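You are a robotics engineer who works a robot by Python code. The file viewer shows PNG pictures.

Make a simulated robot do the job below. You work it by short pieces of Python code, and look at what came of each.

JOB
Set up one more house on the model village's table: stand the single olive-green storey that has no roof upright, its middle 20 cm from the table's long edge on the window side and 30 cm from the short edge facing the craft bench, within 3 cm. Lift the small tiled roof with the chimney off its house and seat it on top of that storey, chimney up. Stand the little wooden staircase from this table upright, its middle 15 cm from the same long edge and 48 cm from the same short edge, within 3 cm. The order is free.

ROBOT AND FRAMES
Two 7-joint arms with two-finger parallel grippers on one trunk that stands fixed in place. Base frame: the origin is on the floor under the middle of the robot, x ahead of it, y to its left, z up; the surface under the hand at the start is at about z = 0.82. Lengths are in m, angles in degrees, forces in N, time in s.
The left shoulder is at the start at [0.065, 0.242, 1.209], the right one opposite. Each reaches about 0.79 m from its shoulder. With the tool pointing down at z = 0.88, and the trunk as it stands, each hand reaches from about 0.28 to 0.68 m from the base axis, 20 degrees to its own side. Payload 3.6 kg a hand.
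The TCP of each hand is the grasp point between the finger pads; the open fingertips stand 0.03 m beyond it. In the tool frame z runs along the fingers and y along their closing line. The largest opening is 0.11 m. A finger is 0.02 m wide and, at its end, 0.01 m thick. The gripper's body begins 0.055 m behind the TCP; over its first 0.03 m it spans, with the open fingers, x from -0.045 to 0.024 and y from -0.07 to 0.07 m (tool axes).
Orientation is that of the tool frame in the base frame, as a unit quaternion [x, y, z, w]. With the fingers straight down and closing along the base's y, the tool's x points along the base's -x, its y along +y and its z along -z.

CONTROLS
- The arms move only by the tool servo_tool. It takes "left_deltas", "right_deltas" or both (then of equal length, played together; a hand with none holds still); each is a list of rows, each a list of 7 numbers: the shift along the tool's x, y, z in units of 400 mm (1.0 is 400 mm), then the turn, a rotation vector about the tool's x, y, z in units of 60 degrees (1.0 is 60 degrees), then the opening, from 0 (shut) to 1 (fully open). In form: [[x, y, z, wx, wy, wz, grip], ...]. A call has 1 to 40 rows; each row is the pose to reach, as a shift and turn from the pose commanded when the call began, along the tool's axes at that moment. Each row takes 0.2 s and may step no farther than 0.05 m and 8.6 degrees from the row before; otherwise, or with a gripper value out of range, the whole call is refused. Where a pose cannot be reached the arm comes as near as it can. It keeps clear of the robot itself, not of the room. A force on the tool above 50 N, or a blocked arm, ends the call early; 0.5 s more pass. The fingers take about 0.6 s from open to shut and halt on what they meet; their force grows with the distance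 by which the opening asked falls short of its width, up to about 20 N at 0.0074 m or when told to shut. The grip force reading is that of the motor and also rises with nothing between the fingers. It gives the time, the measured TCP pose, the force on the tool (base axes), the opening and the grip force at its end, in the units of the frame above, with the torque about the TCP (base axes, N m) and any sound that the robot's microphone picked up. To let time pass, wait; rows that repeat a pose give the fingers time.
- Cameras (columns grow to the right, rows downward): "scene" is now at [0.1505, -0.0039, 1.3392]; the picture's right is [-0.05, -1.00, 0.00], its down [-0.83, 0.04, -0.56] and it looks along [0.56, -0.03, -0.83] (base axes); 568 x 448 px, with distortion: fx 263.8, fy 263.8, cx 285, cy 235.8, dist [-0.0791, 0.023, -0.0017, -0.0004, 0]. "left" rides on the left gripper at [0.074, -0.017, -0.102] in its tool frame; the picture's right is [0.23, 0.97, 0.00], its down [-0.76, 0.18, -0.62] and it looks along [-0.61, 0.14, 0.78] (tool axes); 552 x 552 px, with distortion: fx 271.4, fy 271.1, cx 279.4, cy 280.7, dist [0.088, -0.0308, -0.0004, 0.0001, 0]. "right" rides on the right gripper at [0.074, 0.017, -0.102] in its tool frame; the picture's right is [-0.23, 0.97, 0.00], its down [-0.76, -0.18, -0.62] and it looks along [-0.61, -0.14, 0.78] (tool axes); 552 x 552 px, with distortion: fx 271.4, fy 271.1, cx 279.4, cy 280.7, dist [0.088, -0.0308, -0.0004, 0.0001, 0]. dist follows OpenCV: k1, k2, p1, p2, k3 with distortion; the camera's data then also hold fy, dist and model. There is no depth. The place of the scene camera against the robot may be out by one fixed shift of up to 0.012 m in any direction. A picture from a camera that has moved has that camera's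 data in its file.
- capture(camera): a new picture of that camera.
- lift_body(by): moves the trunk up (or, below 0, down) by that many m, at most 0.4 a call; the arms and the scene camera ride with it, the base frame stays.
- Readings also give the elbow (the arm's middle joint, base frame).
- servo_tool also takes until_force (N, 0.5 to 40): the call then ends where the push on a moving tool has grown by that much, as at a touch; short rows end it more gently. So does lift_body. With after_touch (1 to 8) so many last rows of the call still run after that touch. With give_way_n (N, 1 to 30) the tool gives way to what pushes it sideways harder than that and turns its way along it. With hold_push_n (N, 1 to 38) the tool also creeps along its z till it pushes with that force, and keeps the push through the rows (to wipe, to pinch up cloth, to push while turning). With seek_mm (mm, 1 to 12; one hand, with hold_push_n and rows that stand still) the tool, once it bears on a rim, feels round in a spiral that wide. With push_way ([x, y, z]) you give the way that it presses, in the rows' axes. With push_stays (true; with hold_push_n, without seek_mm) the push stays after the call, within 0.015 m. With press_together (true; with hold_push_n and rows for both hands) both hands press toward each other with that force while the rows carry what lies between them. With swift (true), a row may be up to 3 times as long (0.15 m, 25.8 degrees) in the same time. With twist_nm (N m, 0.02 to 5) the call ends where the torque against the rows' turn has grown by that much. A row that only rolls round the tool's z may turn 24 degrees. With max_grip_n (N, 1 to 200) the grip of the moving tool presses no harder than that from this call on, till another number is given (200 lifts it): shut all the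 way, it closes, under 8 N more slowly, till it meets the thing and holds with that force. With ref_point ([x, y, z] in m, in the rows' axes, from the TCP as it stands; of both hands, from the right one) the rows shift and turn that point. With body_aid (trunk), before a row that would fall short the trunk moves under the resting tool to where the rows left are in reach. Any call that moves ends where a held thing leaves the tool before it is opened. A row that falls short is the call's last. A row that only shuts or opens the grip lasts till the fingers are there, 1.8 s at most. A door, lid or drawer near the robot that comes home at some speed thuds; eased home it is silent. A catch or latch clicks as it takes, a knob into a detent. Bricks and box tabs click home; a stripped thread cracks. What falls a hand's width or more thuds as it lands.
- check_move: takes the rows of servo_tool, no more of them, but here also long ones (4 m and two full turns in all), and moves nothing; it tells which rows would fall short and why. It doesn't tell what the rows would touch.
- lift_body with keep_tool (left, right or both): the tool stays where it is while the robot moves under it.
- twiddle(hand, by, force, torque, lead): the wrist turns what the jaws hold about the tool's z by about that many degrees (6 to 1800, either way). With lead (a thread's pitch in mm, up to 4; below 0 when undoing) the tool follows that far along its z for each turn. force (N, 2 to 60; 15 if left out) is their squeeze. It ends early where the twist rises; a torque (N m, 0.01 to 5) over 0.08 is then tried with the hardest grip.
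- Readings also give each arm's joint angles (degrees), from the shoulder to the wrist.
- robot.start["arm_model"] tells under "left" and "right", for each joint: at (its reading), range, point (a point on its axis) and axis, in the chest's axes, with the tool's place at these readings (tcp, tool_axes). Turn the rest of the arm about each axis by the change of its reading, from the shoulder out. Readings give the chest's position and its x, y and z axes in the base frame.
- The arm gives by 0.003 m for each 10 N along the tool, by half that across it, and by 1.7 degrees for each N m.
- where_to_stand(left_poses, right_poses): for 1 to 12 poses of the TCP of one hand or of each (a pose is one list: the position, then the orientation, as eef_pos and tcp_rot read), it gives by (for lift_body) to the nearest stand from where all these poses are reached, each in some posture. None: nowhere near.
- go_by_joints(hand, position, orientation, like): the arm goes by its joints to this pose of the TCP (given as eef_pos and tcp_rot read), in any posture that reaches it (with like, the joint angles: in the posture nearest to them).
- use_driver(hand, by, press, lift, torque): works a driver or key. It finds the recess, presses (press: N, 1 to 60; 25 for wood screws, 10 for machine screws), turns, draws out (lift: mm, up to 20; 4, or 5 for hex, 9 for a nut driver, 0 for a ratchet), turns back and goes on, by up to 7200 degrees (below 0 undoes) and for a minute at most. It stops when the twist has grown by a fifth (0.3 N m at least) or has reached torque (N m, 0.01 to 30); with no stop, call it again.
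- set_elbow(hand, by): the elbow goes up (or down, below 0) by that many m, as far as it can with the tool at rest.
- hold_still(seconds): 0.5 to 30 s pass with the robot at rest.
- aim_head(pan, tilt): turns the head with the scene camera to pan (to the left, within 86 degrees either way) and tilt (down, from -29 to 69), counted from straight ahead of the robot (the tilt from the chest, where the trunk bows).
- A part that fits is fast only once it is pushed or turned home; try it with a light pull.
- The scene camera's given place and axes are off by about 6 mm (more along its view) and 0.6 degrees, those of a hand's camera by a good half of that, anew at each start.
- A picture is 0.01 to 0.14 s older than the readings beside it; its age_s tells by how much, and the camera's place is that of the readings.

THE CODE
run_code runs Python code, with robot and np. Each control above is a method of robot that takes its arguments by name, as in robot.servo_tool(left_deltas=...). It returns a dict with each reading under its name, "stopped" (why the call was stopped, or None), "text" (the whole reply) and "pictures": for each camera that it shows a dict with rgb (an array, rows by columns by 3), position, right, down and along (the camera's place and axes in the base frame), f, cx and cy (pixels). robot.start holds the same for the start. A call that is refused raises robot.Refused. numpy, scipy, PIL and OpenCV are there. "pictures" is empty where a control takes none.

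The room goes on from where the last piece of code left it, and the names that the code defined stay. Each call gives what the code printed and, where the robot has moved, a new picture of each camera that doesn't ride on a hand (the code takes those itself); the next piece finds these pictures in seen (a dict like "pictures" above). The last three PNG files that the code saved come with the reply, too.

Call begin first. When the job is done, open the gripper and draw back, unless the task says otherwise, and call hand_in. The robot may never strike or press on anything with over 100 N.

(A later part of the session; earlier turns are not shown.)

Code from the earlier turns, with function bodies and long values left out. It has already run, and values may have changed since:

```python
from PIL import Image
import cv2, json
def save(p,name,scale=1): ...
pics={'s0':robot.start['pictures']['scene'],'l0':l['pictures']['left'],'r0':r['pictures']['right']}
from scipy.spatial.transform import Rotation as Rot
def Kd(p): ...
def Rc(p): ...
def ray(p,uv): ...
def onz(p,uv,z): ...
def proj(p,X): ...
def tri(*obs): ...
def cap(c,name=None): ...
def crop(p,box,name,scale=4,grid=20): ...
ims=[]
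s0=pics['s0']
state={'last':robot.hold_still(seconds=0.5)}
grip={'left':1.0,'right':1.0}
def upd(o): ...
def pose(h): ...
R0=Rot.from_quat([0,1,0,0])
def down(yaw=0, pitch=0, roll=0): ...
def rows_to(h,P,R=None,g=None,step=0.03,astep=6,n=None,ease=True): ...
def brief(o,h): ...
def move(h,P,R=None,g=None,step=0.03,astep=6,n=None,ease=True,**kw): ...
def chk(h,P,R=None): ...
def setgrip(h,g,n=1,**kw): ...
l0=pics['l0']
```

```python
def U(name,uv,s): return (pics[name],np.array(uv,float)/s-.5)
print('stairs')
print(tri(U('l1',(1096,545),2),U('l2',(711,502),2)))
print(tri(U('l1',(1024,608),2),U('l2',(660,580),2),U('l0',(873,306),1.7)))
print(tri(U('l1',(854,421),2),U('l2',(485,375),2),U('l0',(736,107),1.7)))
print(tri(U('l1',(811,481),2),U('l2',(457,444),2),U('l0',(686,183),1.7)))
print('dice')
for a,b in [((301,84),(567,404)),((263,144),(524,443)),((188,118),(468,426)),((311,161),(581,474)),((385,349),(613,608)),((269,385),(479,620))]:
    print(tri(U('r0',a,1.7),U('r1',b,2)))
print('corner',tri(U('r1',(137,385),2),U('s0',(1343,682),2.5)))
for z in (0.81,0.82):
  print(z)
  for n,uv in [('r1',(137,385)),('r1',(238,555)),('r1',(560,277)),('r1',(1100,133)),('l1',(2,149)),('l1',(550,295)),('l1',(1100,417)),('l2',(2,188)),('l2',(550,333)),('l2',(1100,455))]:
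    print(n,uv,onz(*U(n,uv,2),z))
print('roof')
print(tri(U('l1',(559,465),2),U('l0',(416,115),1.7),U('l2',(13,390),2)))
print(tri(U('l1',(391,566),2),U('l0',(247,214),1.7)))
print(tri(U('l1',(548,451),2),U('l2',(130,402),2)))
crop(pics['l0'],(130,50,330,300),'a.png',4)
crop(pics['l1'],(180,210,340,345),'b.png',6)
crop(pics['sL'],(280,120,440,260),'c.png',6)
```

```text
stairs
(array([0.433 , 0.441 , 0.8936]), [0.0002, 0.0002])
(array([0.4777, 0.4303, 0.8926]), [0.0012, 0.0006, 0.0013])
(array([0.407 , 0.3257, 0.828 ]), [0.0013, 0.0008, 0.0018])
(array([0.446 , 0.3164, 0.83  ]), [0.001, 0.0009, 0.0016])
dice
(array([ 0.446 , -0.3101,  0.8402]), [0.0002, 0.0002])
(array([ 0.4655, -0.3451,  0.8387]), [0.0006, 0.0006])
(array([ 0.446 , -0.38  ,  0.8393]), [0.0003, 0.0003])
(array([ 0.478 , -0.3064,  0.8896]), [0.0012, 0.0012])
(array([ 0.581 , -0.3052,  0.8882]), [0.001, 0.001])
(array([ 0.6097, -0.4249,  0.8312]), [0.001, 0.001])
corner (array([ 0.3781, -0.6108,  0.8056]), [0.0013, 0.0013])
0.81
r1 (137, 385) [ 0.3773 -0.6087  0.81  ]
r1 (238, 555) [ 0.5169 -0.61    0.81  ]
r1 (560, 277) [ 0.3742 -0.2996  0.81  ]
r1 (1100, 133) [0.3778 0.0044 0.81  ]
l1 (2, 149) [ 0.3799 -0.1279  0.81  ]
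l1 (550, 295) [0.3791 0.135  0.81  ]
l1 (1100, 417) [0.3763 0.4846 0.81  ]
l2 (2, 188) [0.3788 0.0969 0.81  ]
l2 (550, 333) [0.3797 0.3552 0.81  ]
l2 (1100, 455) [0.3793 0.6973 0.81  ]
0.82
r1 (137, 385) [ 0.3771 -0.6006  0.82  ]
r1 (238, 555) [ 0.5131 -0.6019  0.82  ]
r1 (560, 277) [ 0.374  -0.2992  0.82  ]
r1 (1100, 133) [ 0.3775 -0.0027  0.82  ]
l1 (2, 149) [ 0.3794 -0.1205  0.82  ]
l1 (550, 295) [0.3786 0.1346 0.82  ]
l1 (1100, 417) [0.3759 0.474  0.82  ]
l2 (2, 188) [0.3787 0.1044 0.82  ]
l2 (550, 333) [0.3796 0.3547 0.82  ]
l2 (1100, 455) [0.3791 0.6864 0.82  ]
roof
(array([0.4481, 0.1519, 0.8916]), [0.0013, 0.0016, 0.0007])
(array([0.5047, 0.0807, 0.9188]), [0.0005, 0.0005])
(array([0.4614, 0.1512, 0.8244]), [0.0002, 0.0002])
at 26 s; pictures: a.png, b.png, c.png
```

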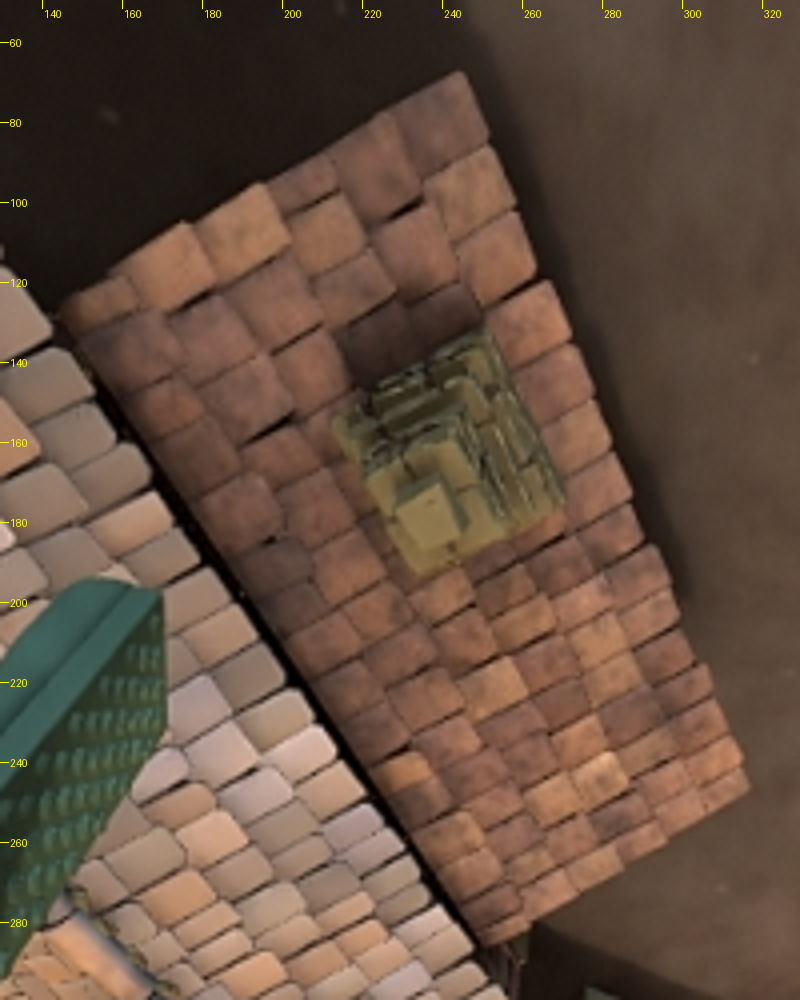

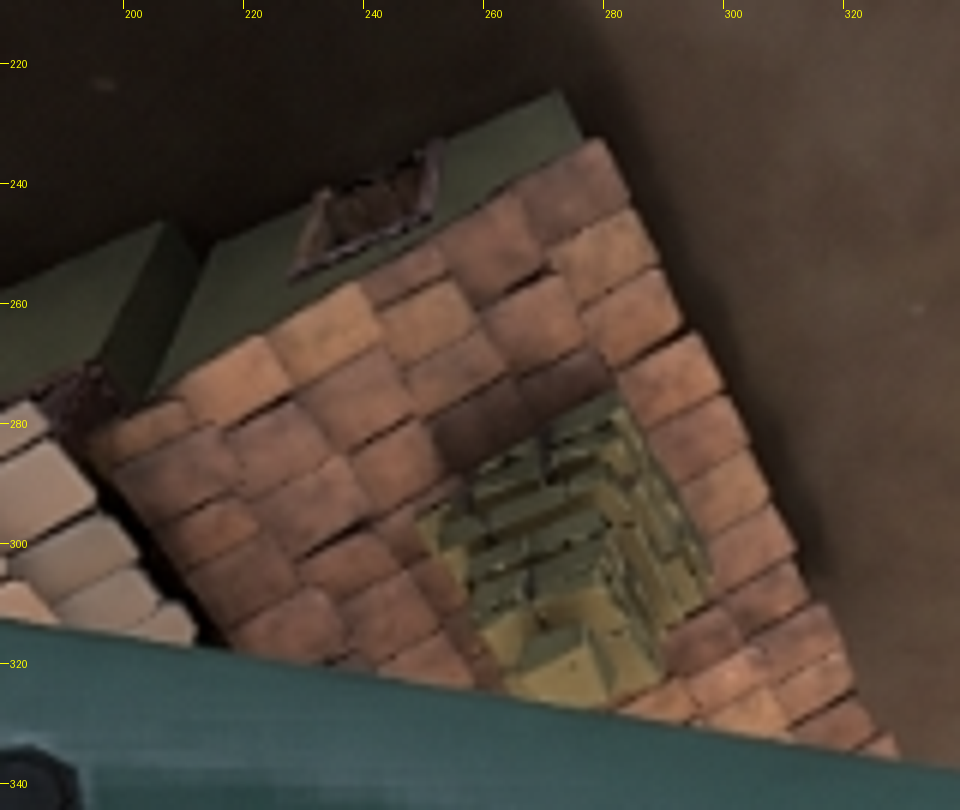

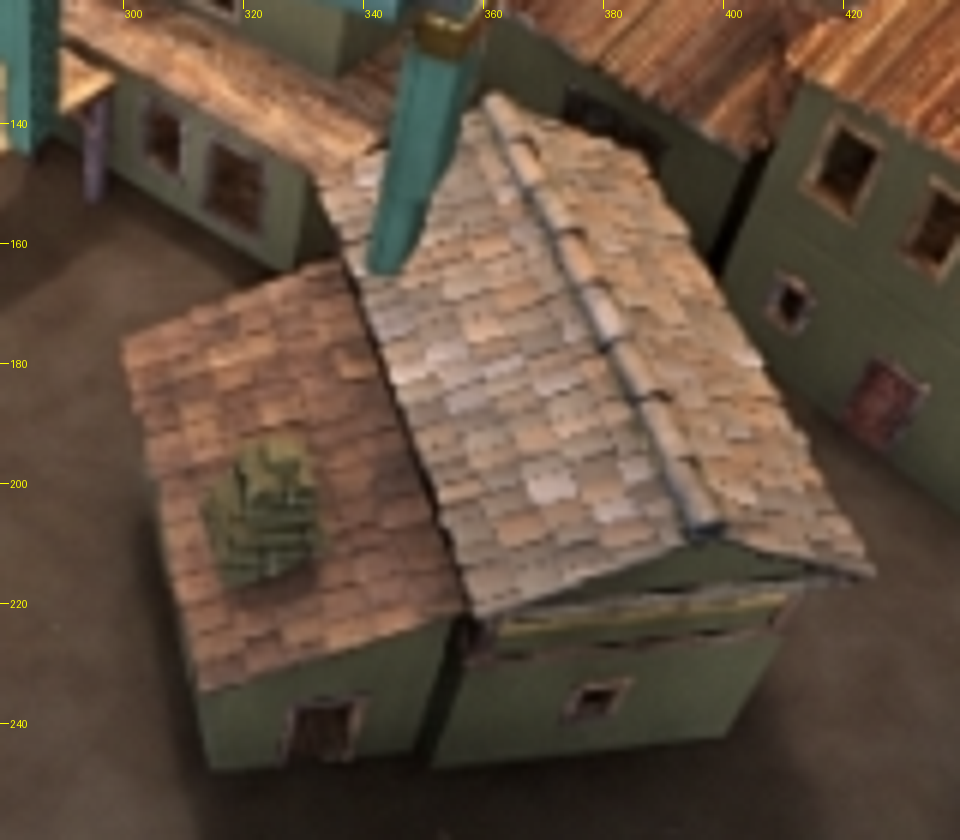

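```python
def P7(P,R): return [float(x) for x in list(P)+list(R.as_quat())]
for yaw in (37,-53,127):
    print('R roof',yaw); chk('right',[0.515,0.16,0.95],down(yaw))
for yaw in (0,-45,-90,45,90):
    print('L stair',yaw); chk('left',[0.528,-0.118,0.89],down(yaw))
print('side'); chk('right',[0.40,0.05,0.97],down(37,45))
print('side L'); chk('left',[0.45,0.28,1.0],down(-53,45))
```

```text
R roof 37
right hand would fall short: row 23, 24, 25 (row 23: joint 2 at its end (1 is at the shoulder); short by 0.011 m and 1.0 degrees; the last pose is in reach with the trunk moved by -0.1 m; with body_aid the robot looks for a place from which the rows are in reach)
R roof -53
right hand would fall short: row 23, 24, 25 (row 23: joint 2 at its end (1 is at the shoulder); short by 0.011 m and 1.0 degrees; the last pose is in reach with the trunk moved by -0.1 m; with body_aid the robot looks for a place from which the rows are in reach)
R roof 127
right hand would fall short: row 29, 30, 31, 32 (row 29: joint 2 at its end (1 is at the shoulder); short by 0.011 m and 3.0 degrees; the last pose is in reach with the trunk moved by -0.1 m; with body_aid the robot looks for a place from which the rows are in reach)
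L stair 0
every row is in reach
L stair -45
every row is in reach
L stair -90
every row is in reach
L stair 45
every row is in reach
L stair 90
every row is in reach
side
every row is in reach
side L
every row is in reach
at 26 s; pictures: scene
```

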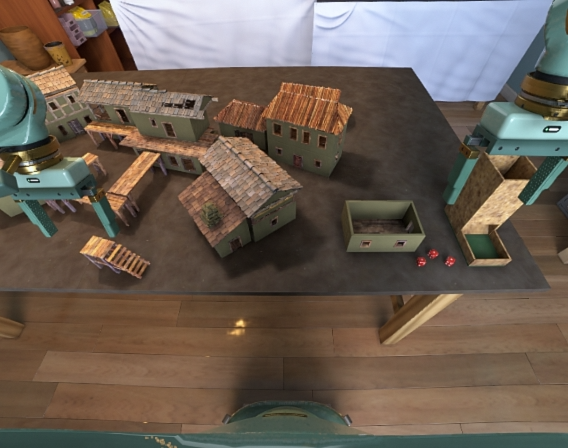

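```python
move('right',[0.39,0.04,1.03],down(37,35)); save(cap('right','r2'),'a.png',2)
move('right',[0.39,0.05,0.95],down(37,50)); save(cap('right','r3'),'b.png',2)
```

```text
right t 30.4 pos [0.3893 0.0413 1.0287] z [ 0.456  0.342 -0.821] y [-0.603  0.798 -0.003] F [0.4, -0.5, 0.7] T [-0.01, 0.0, 0.0] gap 0.11 gf 0.1 stopped None
   >> right joints allow a turn about the tool's z of: [70.0, -280.0]
right t 31.7 pos [0.3897 0.0478 0.9487] z [ 0.615  0.459 -0.641] y [-0.6    0.8   -0.002] F [-0.4, -0.6, -0.4] T [-0.02, 0.0, 0.01] gap 0.11 gf 0.1 stopped None
   >> right joints allow a turn about the tool's z of: [130.0, -350.0]
at 32 s; pictures: scene, a.png, b.png
```

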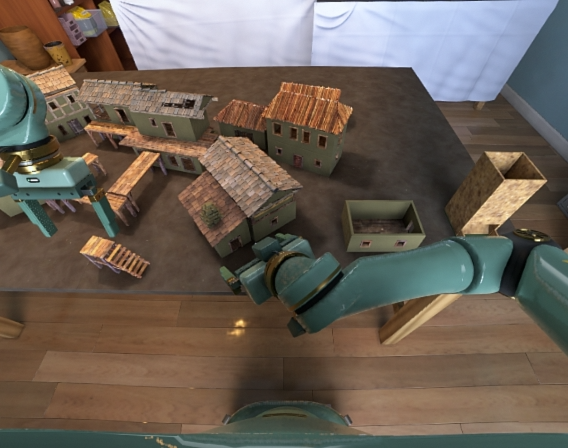

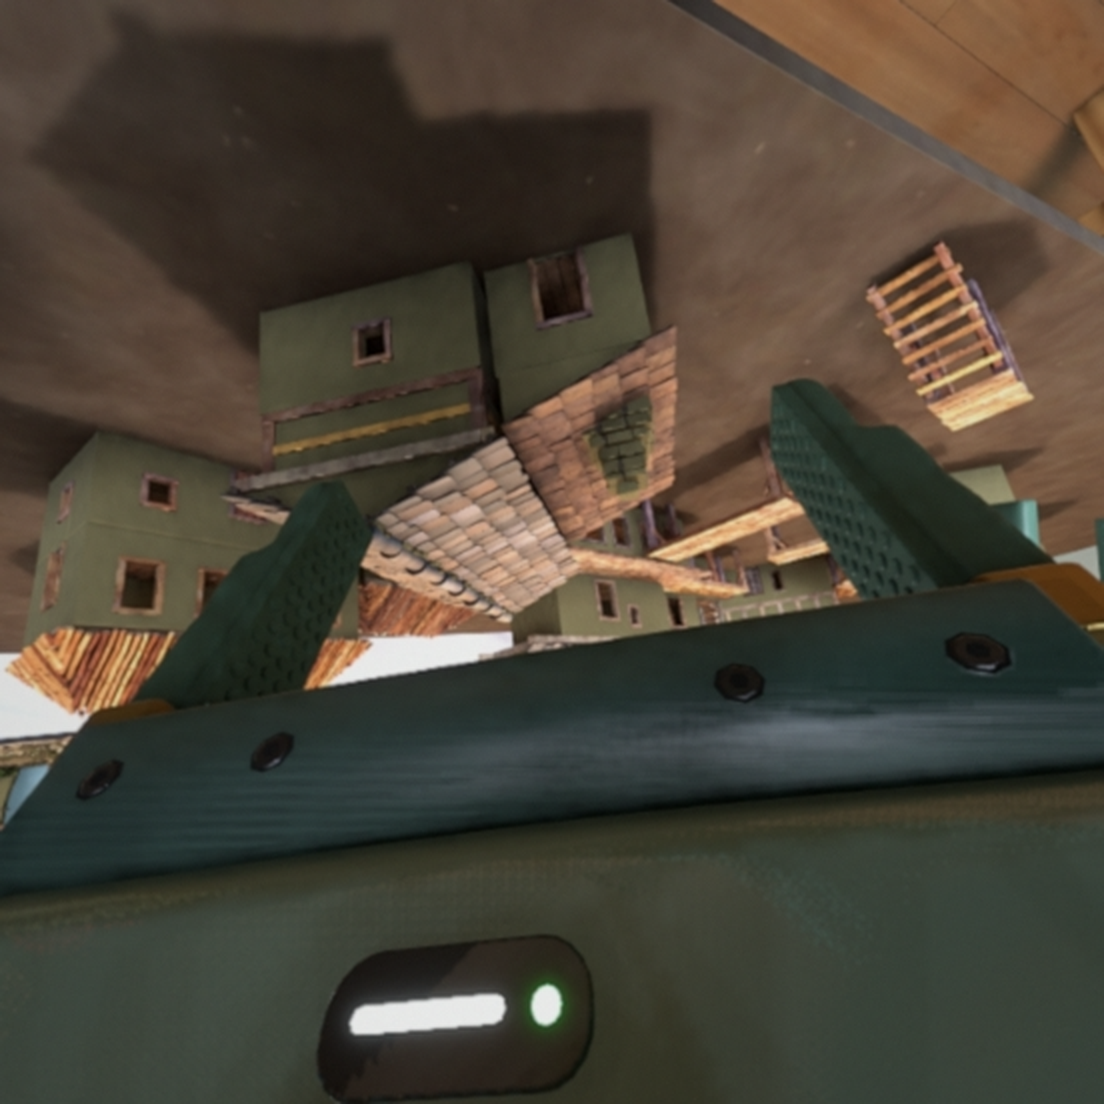

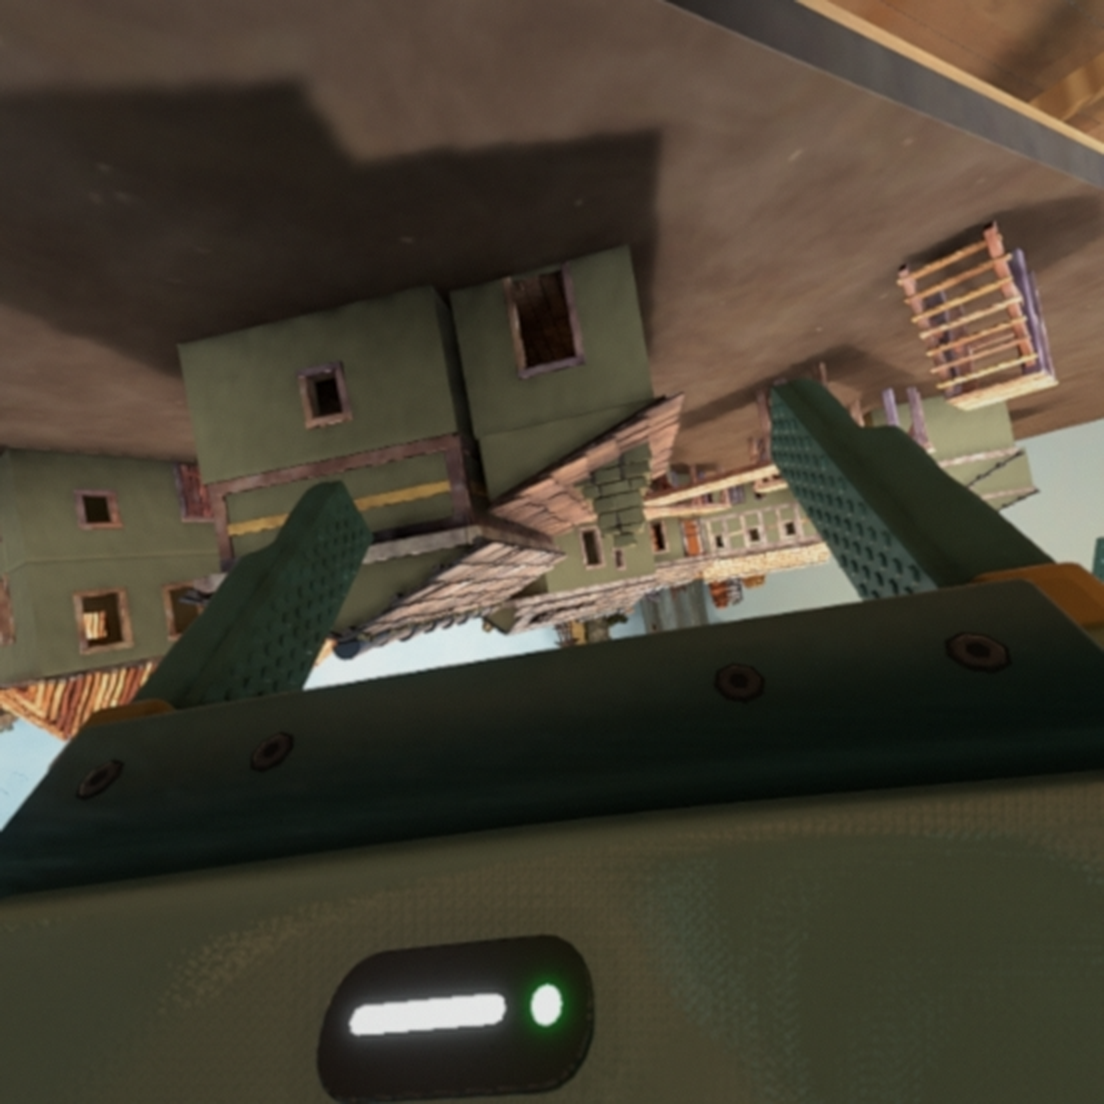

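```python
from PIL import ImageDraw
def ortho(p,O,eu,ev,ur,vr,res=0.00025,grid=0.02,name=None,gain=1.0,lines=False):
    O=np.array(O,float);eu=np.array(eu,float);ev=np.array(ev,float)
    us=np.arange(ur[0],ur[1],res); vs=np.arange(vr[1],vr[0],-res)
    UU,VV=np.meshgrid(us,vs)
    X=O+UU[...,None]*eu+VV[...,None]*ev
    c=(X-np.array(p['position']))@Rc(p)
    K,d=Kd(p); x=c[...,0]/c[...,2]; y=c[...,1]/c[...,2]; r2=x*x+y*y
    f=1+d[0]*r2+d[1]*r2*r2
    xd=x*f+2*d[2]*x*y+d[3]*(r2+2*x*x); yd=y*f+d[2]*(r2+2*y*y)+2*d[3]*x*y
    mx=(K[0,0]*xd+K[0,2]).astype(np.float32); my=(K[1,1]*yd+K[1,2]).astype(np.float32)
    bad=(c[...,2]<=0)|(r2>3); mx[bad]=-1
    im=cv2.remap(p['rgb'],mx,my,cv2.INTER_CUBIC)
    if gain!=1: im=(255*(im/255.)**(1/gain)).astype(np.uint8)
    im=Image.fromarray(im); dr=ImageDraw.Draw(im,'RGBA')
    for u in np.arange(np.ceil(ur[0]/grid)*grid,ur[1],grid):
        X=(u-ur[0])/res; dr.line([(X,0),(X,im.height if lines else 8)],fill=(255,255,0,90 if lines else 255)); dr.text((X+2,8),'%.0f'%(u*1000),fill=(255,255,0))
    for v in np.arange(np.ceil(vr[0]/grid)*grid,vr[1],grid):
        Y=(vr[1]-v)/res; dr.line([(0,Y),(im.width if lines else 8,Y)],fill=(255,255,0,90 if lines else 255)); dr.text((10,Y-5),'%.0f'%(v*1000),fill=(255,255,0))
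    if name: im.save(name)
    return im
print('annex base L',tri(U('r2',(632,233),2),U('r3',(628,245),2),U('l1',(548,451),2),U('l2',(130,402),2)))
print('annex base R',tri(U('r2',(484,272),2),U('r3',(450,292),2),U('l1',(432,500),2)))
print('main base L',tri(U('r2',(471,262),2),U('r3',(433,285),2),U('l1',(415,494),2)))
print('main base R',tri(U('r2',(260,313),2),U('r3',(179,345),2),U('r1',(1003,492),2)))
print('roof low near',tri(U('r2',(677,325),2),U('r3',(684,394),2),U('l1',(559,465),2),U('l0',(416,115),1.7),U('l2',(13,390),2)))
print('roof low far',tri(U('r2',(675,483),2),U('l0',(538,420),1.7)))
print('roof high near',tri(U('r2',(502,428),2),U('r3',(487,511),2),U('l1',(391,566),2),U('l0',(247,214),1.7)))
print('roof high far',tri(U('r2',(570,545),2),U('l0',(426,486),1.7)))
print('big eave near',tri(U('r2',(505,438),2),U('l0',(215,180),1.7),U('l1',(370,554),2)))
print('big eave far',tri(U('r2',(580,568),2),U('l0',(451,531),1.7)))
crop(pics['r3'],(220,160,360,300),'a.png',7)
crop(pics['r2'],(220,140,360,300),'b.png',6)
```

```text
annex base L (array([0.4628, 0.1493, 0.8181]), [0.001, 0.0007, 0.0024, 0.0018])
annex base R (array([0.5128, 0.0837, 0.8162]), [0.0015, 0.0005, 0.0014])
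main base L (array([0.5093, 0.0741, 0.8167]), [0.0006, 0.0009, 0.0004])
main base R (array([ 0.5803, -0.0251,  0.8208]), [0.0025, 0.0026, 0.0039])
roof low near (array([0.4481, 0.1516, 0.8893]), [0.0011, 0.0008, 0.001, 0.0017, 0.0018])
roof low far (array([0.5985, 0.2656, 0.8873]), [0.0021, 0.0021])
roof high near (array([0.5048, 0.0803, 0.92  ]), [0.0013, 0.0005, 0.0014, 0.0004])
roof high far (array([0.651 , 0.1921, 0.924 ]), [0.0002, 0.0002])
big eave near (array([0.4906, 0.0743, 0.9353]), [0.0006, 0.0001, 0.0007])
big eave far (array([0.6831, 0.2174, 0.9328]), [0.0002, 0.0002])
at 32 s; pictures: a.png, b.png
```

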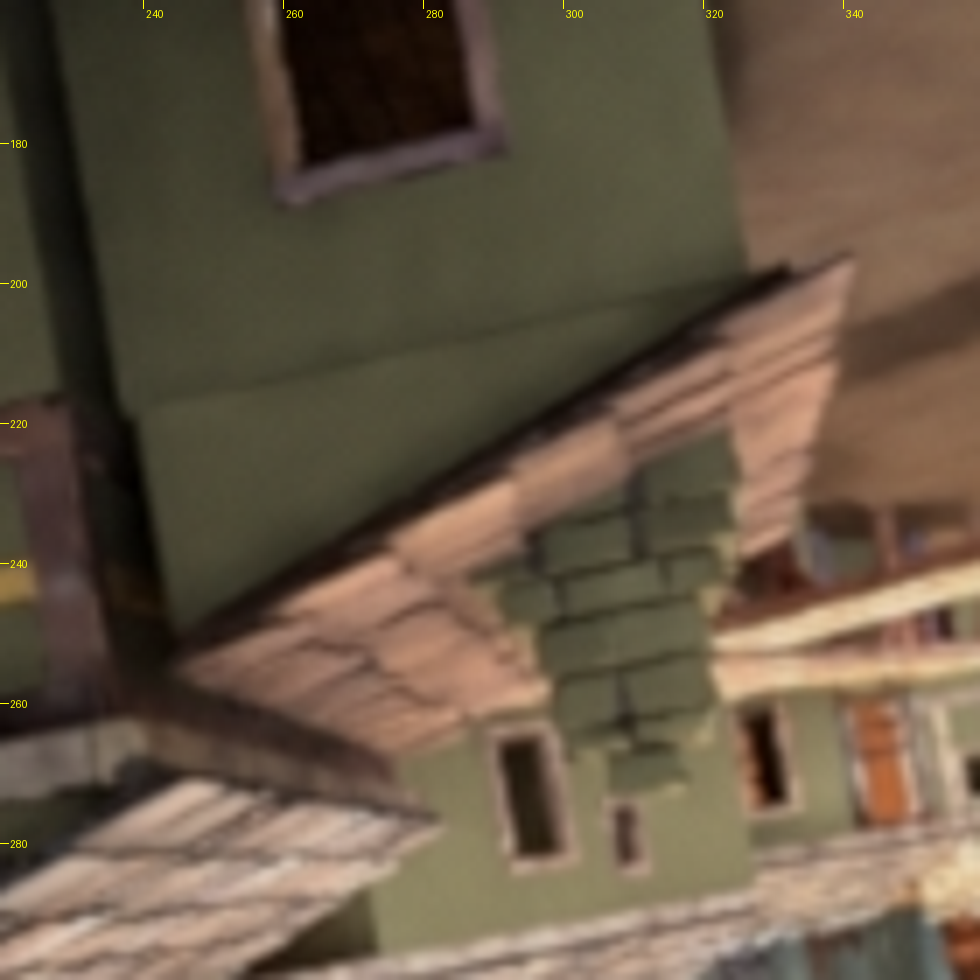

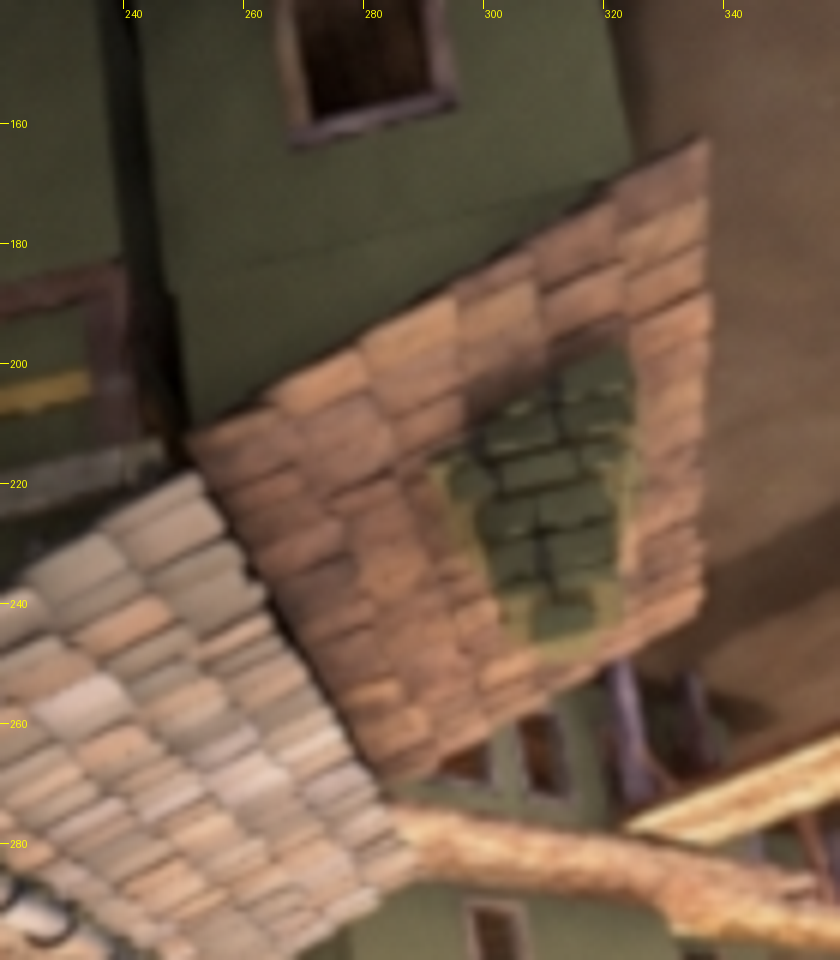

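```python
move('right',[0.39,0.03,1.04],down(30,30))
move('right',[0.50,-0.225,1.03],down(0,0)); save(cap('right','r4'),'a.png',2)
chk('right',[0.52,-0.225,1.03],down(-90,0))
```

```text
right t 33.2 pos [0.3915 0.0307 1.0399] z [ 0.431  0.25  -0.867] y [-0.497  0.868  0.004] F [-0.5, -0.1, -0.1] T [0.0, -0.02, 0.01] gap 0.11 gf 0.0 stopped None
   >> right joints allow a turn about the tool's z of: [60.0, -280.0]
right t 36.5 pos [ 0.5004 -0.2236  1.0298] z [ 0.004  0.004 -1.   ] y [-0.006  1.     0.004] F [-0.5, -0.8, -0.5] T [0.01, 0.0, 0.03] gap 0.11 gf 0.1 stopped None
   >> right joints allow a turn about the tool's z of: [110.0, -290.0]
every row is in reach
at 36 s; pictures: scene, a.png
```

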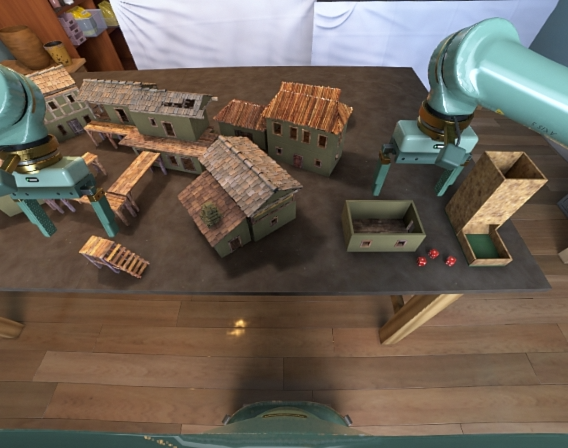

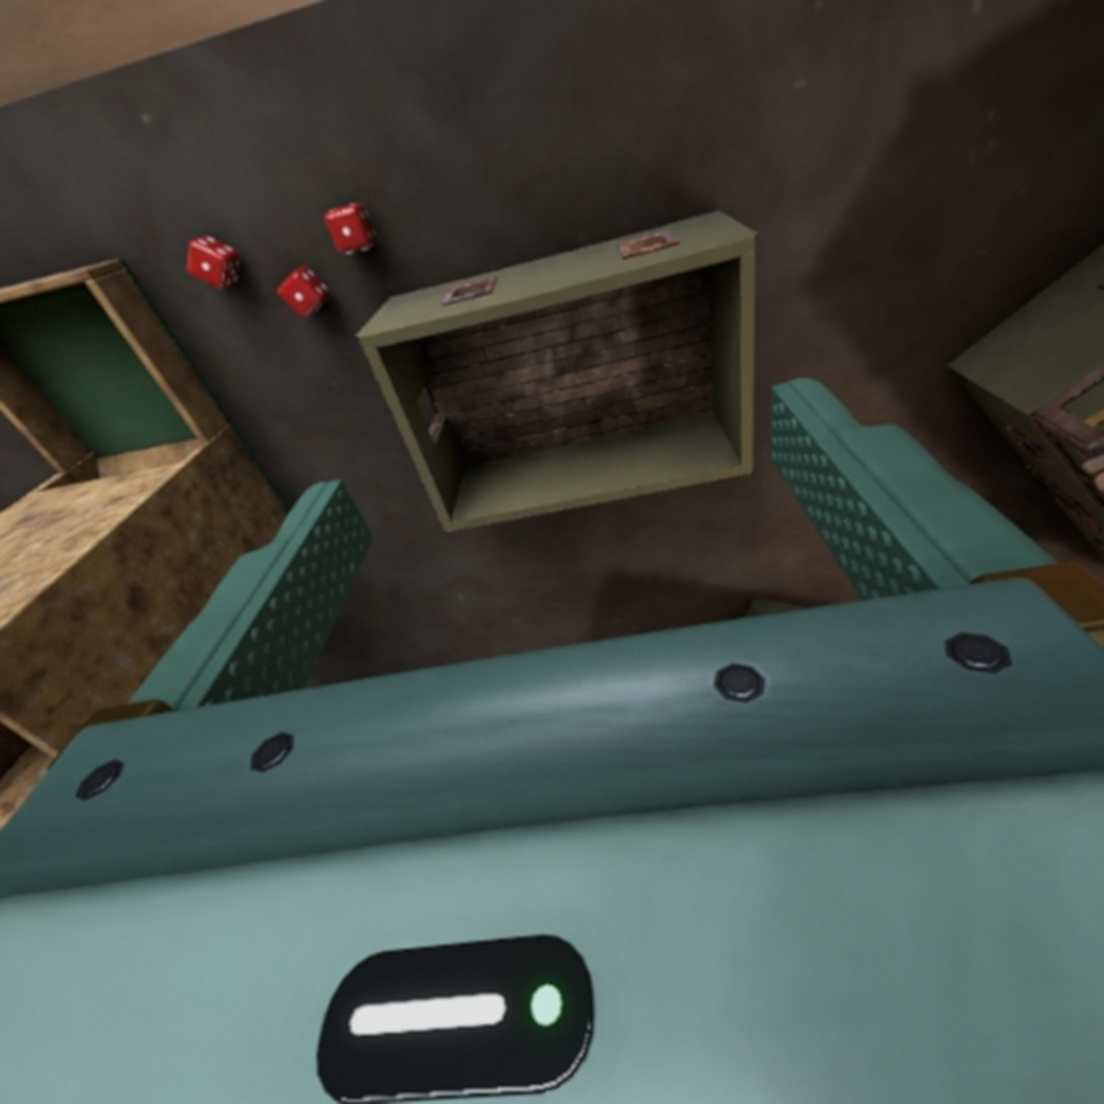

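```python
move('right',[0.485,-0.225,1.0],down(-90,0),g=0.45); save(cap('right','r5'),'a.png',2)
```

```text
right t 41.5 pos [ 0.4847 -0.2264  1.0014] z [-0.007 -0.004 -1.   ] y [ 1.     0.004 -0.007] F [-0.5, -0.8, -0.4] T [-0.01, -0.03, 0.02] gap 0.0492 gf 0.0 stopped None
   >> right joints allow a turn about the tool's z of: [0.0, -360.0]
at 41 s; pictures: scene, a.png
```

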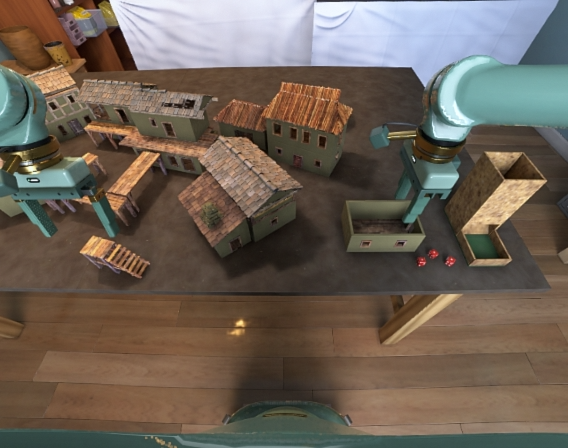

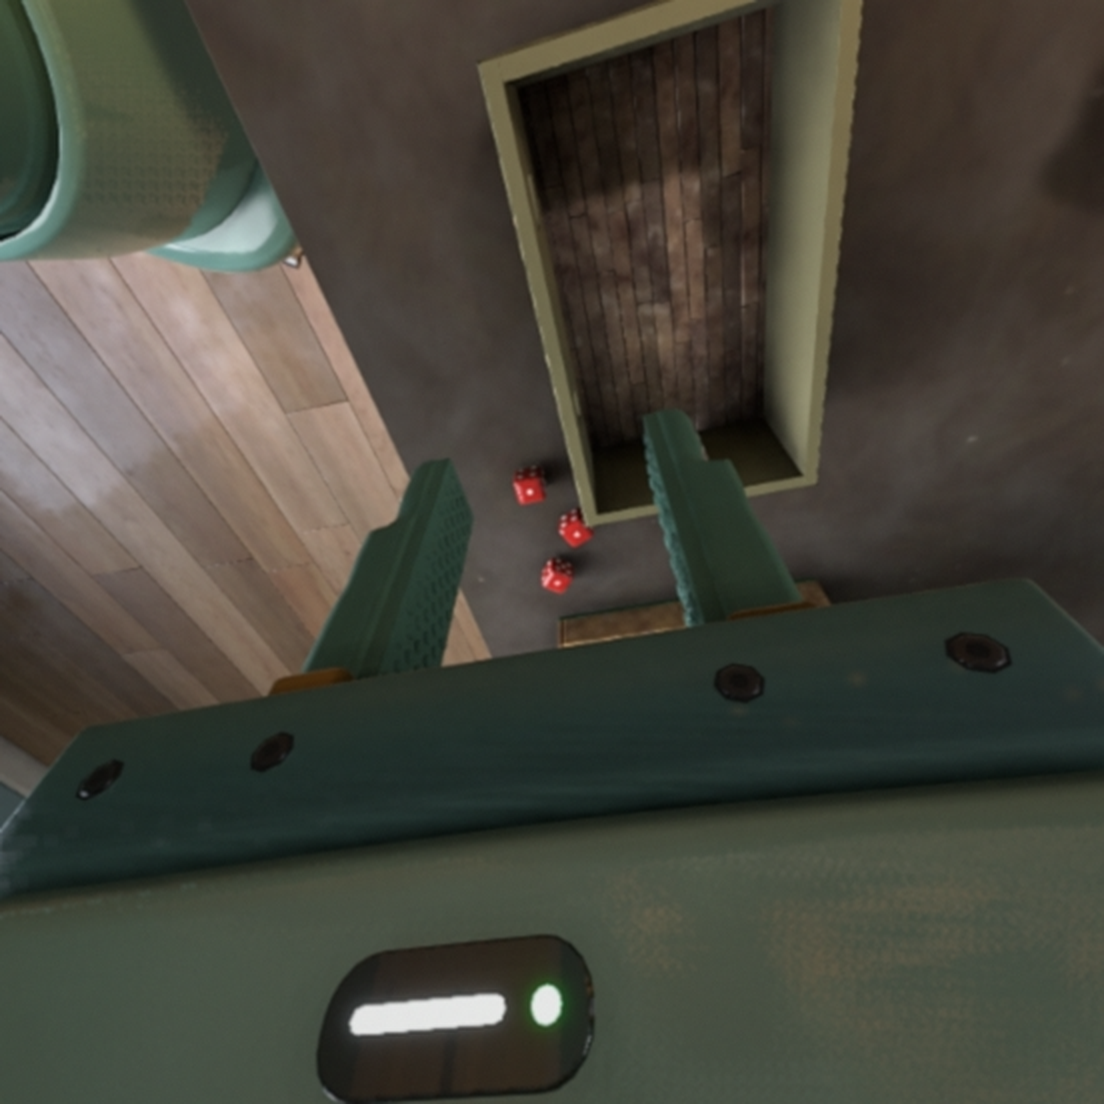

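```python
print('near -y',tri(U('r0',(311,161),1.7),U('r1',(581,474),2),U('r4',(359,338),2),U('r5',(584,527),2)))
print('far -y',tri(U('r0',(384,350),1.7),U('r1',(612,609),2),U('r4',(445,532),2),U('r5',(816,484),2)))
print('near +y',tri(U('r0',(634,62),1.7),U('r4',(756,235),2),U('r5',(478,65),2)))
print('far +y',tri(U('r0',(634,292),1.7),U('r4',(752,473),2)))
for a,b,c,d in [((301,84),(567,404),(347,231),(529,492)),((263,144),(524,443),(298,296),(577,534)),((188,118),(468,426),(205,266),(557,582))]:
    print(tri(U('r0',a,1.7),U('r1',b,2),U('r4',c,2),U('r5',d,2)))
print('spot',tri(U('r1',(449,341),2),U('r4',(146,118),2),U('r5',(480,579),2)))
print('spot',tri(U('r0',(396,434),1.7),U('r4',(461,597),2),U('r5',(972,439),2)))
print(state['last']['right_joint angles'])
chk('right',[0.485,-0.225,0.88],down(-90)); chk('right',[0.53,-0.298,0.88],down(-90))
ims=[ortho(pics[n],(0,0,0.886),(0,-1,0),(1,0,0),(0.12,0.33),(0.46,0.60),res=0.0003,lines=True,gain=1.3) for n in ('r0','r4','r5')]
Image.fromarray(np.vstack([np.array(i) for i in ims])).save('a.png')
```

```text
near -y (array([ 0.4794, -0.3076,  0.8822]), [0.002, 0.0018, 0.0018, 0.0024])
far -y (array([ 0.5865, -0.3079,  0.8807]), [0.0027, 0.0011, 0.0025, 0.0024])
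near +y (array([ 0.4798, -0.138 ,  0.8722]), [0.0024, 0.0022, 0.0017])
far +y (array([ 0.5794, -0.1447,  0.8929]), [0.0005, 0.0005])
(array([ 0.4468, -0.3116,  0.8308]), [0.0018, 0.0015, 0.002, 0.0023])
(array([ 0.4671, -0.3478,  0.83  ]), [0.0021, 0.0013, 0.0027, 0.0024])
(array([ 0.4467, -0.3832,  0.831 ]), [0.0016, 0.0014, 0.0026, 0.0025])
spot (array([ 0.3929, -0.3814,  0.8153]), [0.0012, 0.0025, 0.0023])
spot (array([ 0.6984, -0.3499,  0.8042]), [0.0025, 0.0018, 0.0019])
[111.3, 44.2, -112.3, 102.6, 124.3, -90.8, 172.2]
every row is in reach
every row is in reach
at 41 s; pictures: scene, a.png
```

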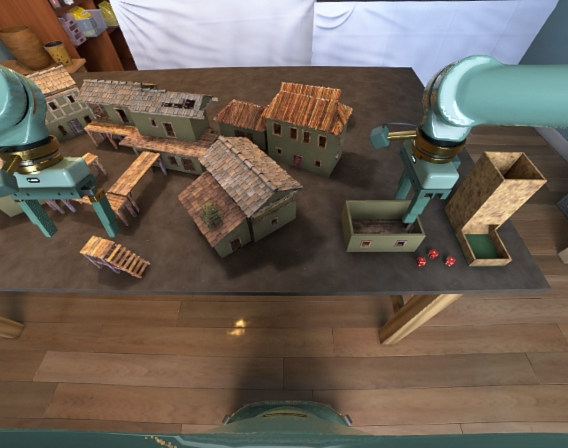

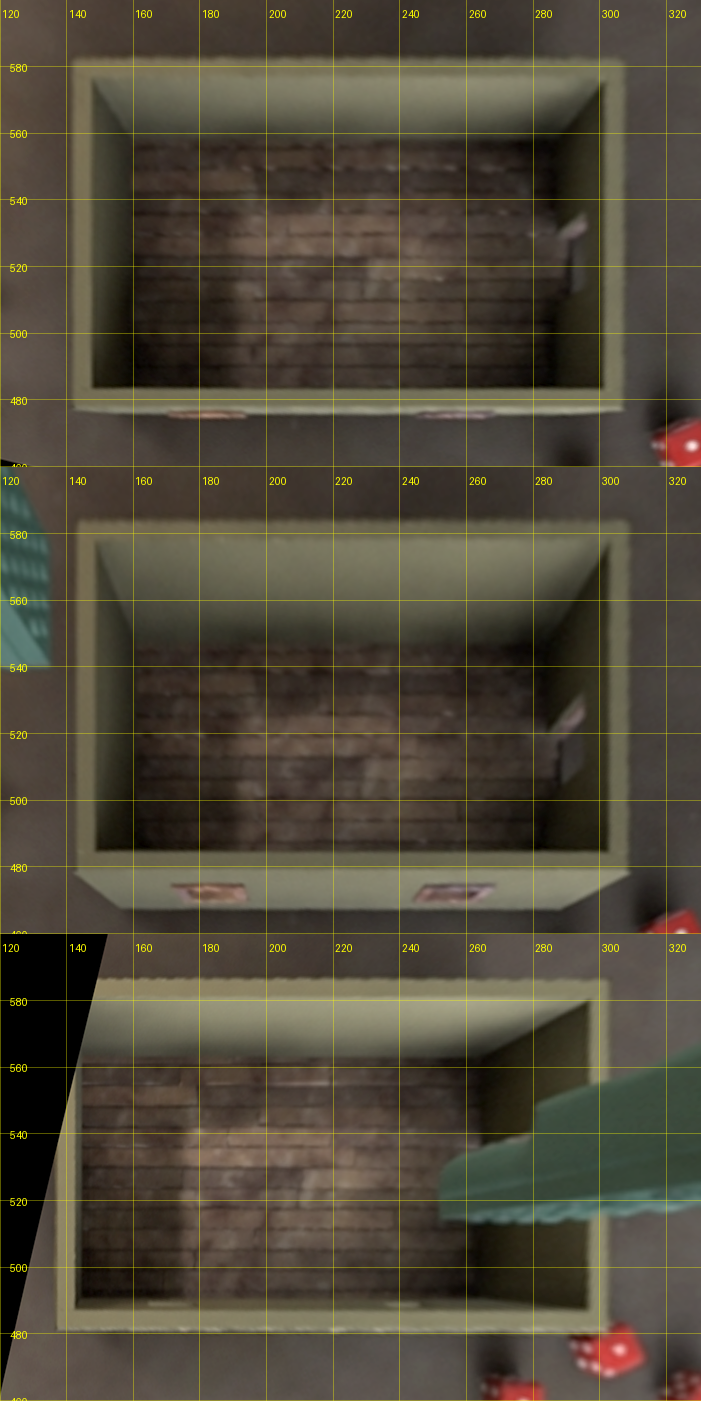

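```python
from scipy.optimize import least_squares
SC={'s0':2.5,'l0':1.7,'r0':1.7}
feats={
'st_n-':[('r0',(311,161)),('r1',(581,474)),('r4',(359,338)),('r5',(584,527)),('s0',(1039,565)),('sR',(586,405)),('sL',(1094,657))],
'st_f-':[('r0',(384,350)),('r1',(612,609)),('r4',(445,532)),('r5',(816,484)),('s0',(1005,479)),('sR',(539,357)),('sL',(1093,560))],
'st_n+':[('r0',(634,62)),('r4',(756,235)),('r5',(478,65)),('s0',(853,568))],
'st_f+':[('r0',(634,292)),('r4',(752,473)),('s0',(838,484)),('sR',(422,412)),('sL',(930,496))],
'd1':[('r0',(301,84)),('r1',(567,404)),('r4',(347,231)),('r5',(529,492))],
'd2':[('r0',(263,144)),('r1',(524,443)),('r4',(298,296)),('r5',(577,534))],
'd3':[('r0',(188,118)),('r1',(468,426)),('r4',(205,266)),('r5',(557,582))],
'T_spot1':[('r1',(449,341)),('r4',(146,118)),('r5',(480,579))],
'T_spot2':[('r0',(396,434)),('r4',(461,597)),('r5',(972,439))],
'T_spot3':[('r1',(939,317)),('r4',(800,84)),('r2',(239,111)),('r3',(104,168)),('l1',(72,199))],
'T_spot4':[('r2',(453,208)),('r3',(407,239)),('l1',(395,445)),('l0',(268,134))],
'T_spot5':[('r2',(760,147)),('r3',(795,155)),('l1',(657,404)),('l2',(198,301)),('l0',(498,29))],
'T_corner':[('r1',(137,385)),('s0',(1343,682)),('sR',(796,392))],
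'T_annexL':[('r2',(632,233)),('r3',(628,245)),('l1',(548,451)),('l2',(130,402))],
'T_annexR':[('r2',(484,272)),('r3',(450,292)),('l1',(432,500))],
'T_mainL':[('r2',(471,262)),('r3',(433,285)),('l1',(415,494))],
'T_mainR':[('r2',(260,313)),('r3',(179,345)),('r1',(1003,492)),('r4',(950,366)),('r0',(798,212))],
'rf_ln':[('r2',(677,325)),('r3',(684,394)),('l1',(559,465)),('l0',(416,115)),('l2',(13,390)),('s0',(510,612))],
'rf_lf':[('r2',(675,483)),('l0',(538,420)),('s0',(415,490)),('sL',(600,353))],
'rf_hn':[('r2',(502,428)),('r3',(487,511)),('l1',(391,566)),('l0',(247,214))],
'rf_hf':[('r2',(570,545)),('l0',(426,486))],
'be_n':[('r2',(505,438)),('l0',(215,180)),('l1',(370,554))],
'be_f':[('r2',(580,568)),('l0',(451,531))],
'sp_n':[('l1',(1096,545)),('l2',(711,502)),('r2',(1033,399)),('r3',(1057,381)),('s0',(170,640))],
'sp_f':[('l1',(1024,608)),('l2',(660,580)),('l0',(873,306)),('r2',(951,431)),('r3',(962,409))],
}
def corr(p,c):
    R=Rc(p); q=dict(p)
    q['position']=np.array(p['position'])+R@c[:3]
    R2=R@Rot.from_rotvec(c[3:6]).as_matrix()
    q['right'],q['down'],q['along']=R2[:,0],R2[:,1],R2[:,2]
    return q
def px(n,uv): return np.array(uv,float)/SC.get(n,2)-.5
def BA():
    names=list(feats); X0=np.array([tri(*[(pics[n],px(n,uv)) for n,uv in feats[k]])[0] for k in names])
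    def res(x,det=False):
        cs={'l':x[0:6],'r':x[6:12],'s':x[12:18]}; sh=x[18:21]; zt=x[21]; X=x[22:].reshape(-1,3)
        cp={}
        out=[];D={}
        for k,P in zip(names,X):
            for n,uv in feats[k]:
                if n not in cp:
                    cp[n]=corr(pics[n],cs[n[0]])
                    if n[0]=='s': cp[n]['position']=cp[n]['position']+sh
                e=(proj(cp[n],P)[0]-px(n,uv)); out+=list(e/0.7); D[k,n]=e
            if k.startswith('T_'): out.append((P[2]-zt)/0.001)
        for c,(a,b) in (('l',(0.003,0.35)),('r',(0.003,0.35)),('s',(0.006,0.6))):
            out+=list(cs[c][:3]/a)+list(cs[c][3:]/np.radians(b))
        out+=list(sh/0.006); out.append((zt-0.82)/0.005)
        return D if det else np.array(out)
    s=least_squares(res,np.r_[np.zeros(21),0.82,X0.ravel()],loss='soft_l1',x_scale=0.003)
    x=s.x; D=res(x,True)
    print('rms',np.sqrt(np.mean([e@e for e in D.values()])),[(k,e.round(1)) for k,e in D.items() if np.linalg.norm(e)>1.6])
    for i,c in enumerate('lrs'): print(c,x[6*i:6*i+3]*1000,np.degrees(x[6*i+3:6*i+6]))
    print('shift',x[18:21],'zt',x[21])
    return x,dict(zip(names,x[22:].reshape(-1,3)))
xc,PT=BA()
for k,v in PT.items(): print(k,v)
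def C(n):
    i='lrs'.index(n[0]); q=corr(pics[n],xc[6*i:6*i+6])
    if n[0]=='s': q['position']=q['position']+xc[18:21]
    return q
def V(n,uv,s=None): return (C(n),np.array(uv,float)/(s or SC.get(n,2))-.5)
zt=xc[21]
for n,uv in [('r1',(137,385)),('r1',(238,555)),('r1',(560,277)),('r1',(1100,133)),('l1',(2,149)),('l1',(550,295)),('r4',(2,106)),('r4',(325,1)),('r5',(186,1)),('r5',(492,655)),('s0',(1250,537)),('s0',(1130,345)),('s0',(995,149))]:
    print(n,uv,onz(*V(n,uv),zt))
```

```text
rms 16.55039806431298 [(('st_n+', 's0'), array([1.7, 0.8])), (('T_spot3', 'r1'), array([43. ,  0.1])), (('T_spot3', 'r4'), array([102. ,   2.3])), (('T_spot3', 'r2'), array([-0.1, -4.9])), (('T_spot3', 'r3'), array([-2.2, -0.2])), (('T_spot3', 'l1'), array([78.8, 96.5])), (('T_spot4', 'l1'), array([-0.7,  3. ])), (('T_spot5', 'l1'), array([-16.7, -17.6])), (('T_mainR', 'r2'), array([1.6, 0.9])), (('T_mainR', 'r3'), array([0.2, 1.8])), (('T_mainR', 'r1'), array([-1.2, -1.2])), (('rf_ln', 'l0'), array([ 0.2, -2.8])), (('rf_lf', 'r2'), array([-1.9,  0.3])), (('rf_hn', 'l1'), array([-1. ,  1.9]))]
l [1.4637 3.6065 1.371 ] [ 0.3691 -0.027   0.003 ]
r [1.4823 1.9205 3.3751] [-0.1896  0.1809  0.0964]
s [-0.9179 -2.1032 -4.1211] [ 0.323  -0.7694  0.0097]
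shift [ 0.0014 -0.0069  0.0056] zt 0.8216482815070041
st_n- [ 0.4824 -0.3048  0.8882]
st_f- [ 0.5861 -0.3048  0.8883]
st_n+ [ 0.4828 -0.1421  0.8891]
st_f+ [ 0.5863 -0.142   0.8879]
d1 [ 0.4512 -0.3084  0.8395]
d2 [ 0.4707 -0.3436  0.8386]
d3 [ 0.4511 -0.3782  0.8386]
T_spot1 [ 0.3983 -0.3777  0.8221]
T_spot2 [ 0.6899 -0.3419  0.8217]
T_spot3 [ 0.4683 -0.0273  0.8249]
T_spot4 [0.4842 0.0608 0.8199]
T_spot5 [0.4073 0.1858 0.8207]
T_corner [ 0.3823 -0.5953  0.8218]
T_annexL [0.4637 0.1515 0.8218]
T_annexR [0.5122 0.0862 0.8216]
T_mainL [0.5088 0.0768 0.8218]
T_mainR [ 0.5851 -0.0216  0.8215]
rf_ln [0.4494 0.1538 0.8923]
rf_lf [0.5987 0.2663 0.891 ]
rf_hn [0.5058 0.083  0.9232]
rf_hf [0.6489 0.1936 0.9285]
be_n [0.4917 0.077  0.9384]
be_f [0.68   0.2183 0.9374]
sp_n [0.435  0.4437 0.8921]
sp_f [0.4798 0.4325 0.8917]
r1 (137, 385) [ 0.3821 -0.5952  0.8216]
r1 (238, 555) [ 0.5168 -0.597   0.8216]
r1 (560, 277) [ 0.379  -0.2973  0.8216]
r1 (1100, 133) [ 0.3825 -0.0031  0.8216]
l1 (2, 149) [ 0.3807 -0.1184  0.8216]
l1 (550, 295) [0.3799 0.1362 0.8216]
r4 (2, 106) [ 0.382  -0.4339  0.8216]
r4 (325, 1) [ 0.3823 -0.2876  0.8216]
r5 (186, 1) [ 0.3825 -0.1011  0.8216]
r5 (492, 655) [ 0.382  -0.4536  0.8216]
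s0 (1250, 537) [ 0.5547 -0.5925  0.8216]
s0 (1130, 345) [ 0.889  -0.5978  0.8216]
s0 (995, 149) [ 1.5131 -0.5983  0.8216]
at 41 s; pictures: none, as the robot has not moved
```

```python
feats['T_spot3']=[f for f in feats['T_spot3'] if f[0] in('r2','r3')]
feats['T_spot5']=[f for f in feats['T_spot5'] if f[0]!='l1']
feats['T_spot4']=[f for f in feats['T_spot4'] if f[0]!='l1']
xc,PT=BA(); zt=xc[21]
for k in ('st_n-','st_f-','st_n+','st_f+','T_corner'): print(k,PT[k])
move('right',[0.4855,-0.2235,0.935],down(-89.5),g=0.35)
move('right',[0.4855,-0.2235,0.880],down(-89.5),step=0.015,until_force=4)
save(cap('right','r6'),'a.png',2)
```

```text
rms 0.8913129161494284 [(('st_n+', 's0'), array([1.8, 1. ])), (('T_spot5', 'l0'), array([-0.4, -1.6])), (('rf_ln', 'l0'), array([ 0. , -2.9])), (('rf_lf', 'r2'), array([-2.2,  0.3])), (('rf_hn', 'l1'), array([-0.9,  1.9]))]
l [2.088  3.4007 1.9285] [ 0.4066 -0.1427 -0.0211]
r [1.3816 0.8525 4.6885] [-0.2248  0.2633 -0.0297]
s [-0.5875 -1.8657 -3.6966] [ 0.3048 -0.8246 -0.01  ]
shift [ 0.0017 -0.0072  0.0048] zt 0.8207972540389379
st_n- [ 0.4827 -0.3048  0.8868]
st_f- [ 0.5862 -0.3044  0.8871]
st_n+ [ 0.4827 -0.1423  0.8877]
st_f+ [ 0.5861 -0.1419  0.8867]
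T_corner [ 0.3829 -0.5946  0.8209]
right t 42.7 pos [ 0.4858 -0.2242  0.9346] z [ 0.008  0.003 -1.   ] y [1.    0.008 0.008] F [-0.5, -0.4, 0.2] T [0.0, 0.0, 0.01] gap 0.0381 gf 0.1 stopped None
   >> right joints allow a turn about the tool's z of: [0.0, -350.0]
right t 45.5 pos [ 0.4849 -0.2233  0.8792] z [-0.004  0.001 -1.   ] y [ 1.     0.008 -0.004] F [0.1, 0.0, 0.0] T [0.01, -0.02, 0.01] gap 0.0381 gf 0.1 stopped None
   >> right joints allow a turn about the tool's z of: [10.0, -340.0]
at 45 s; pictures: scene, a.png
```

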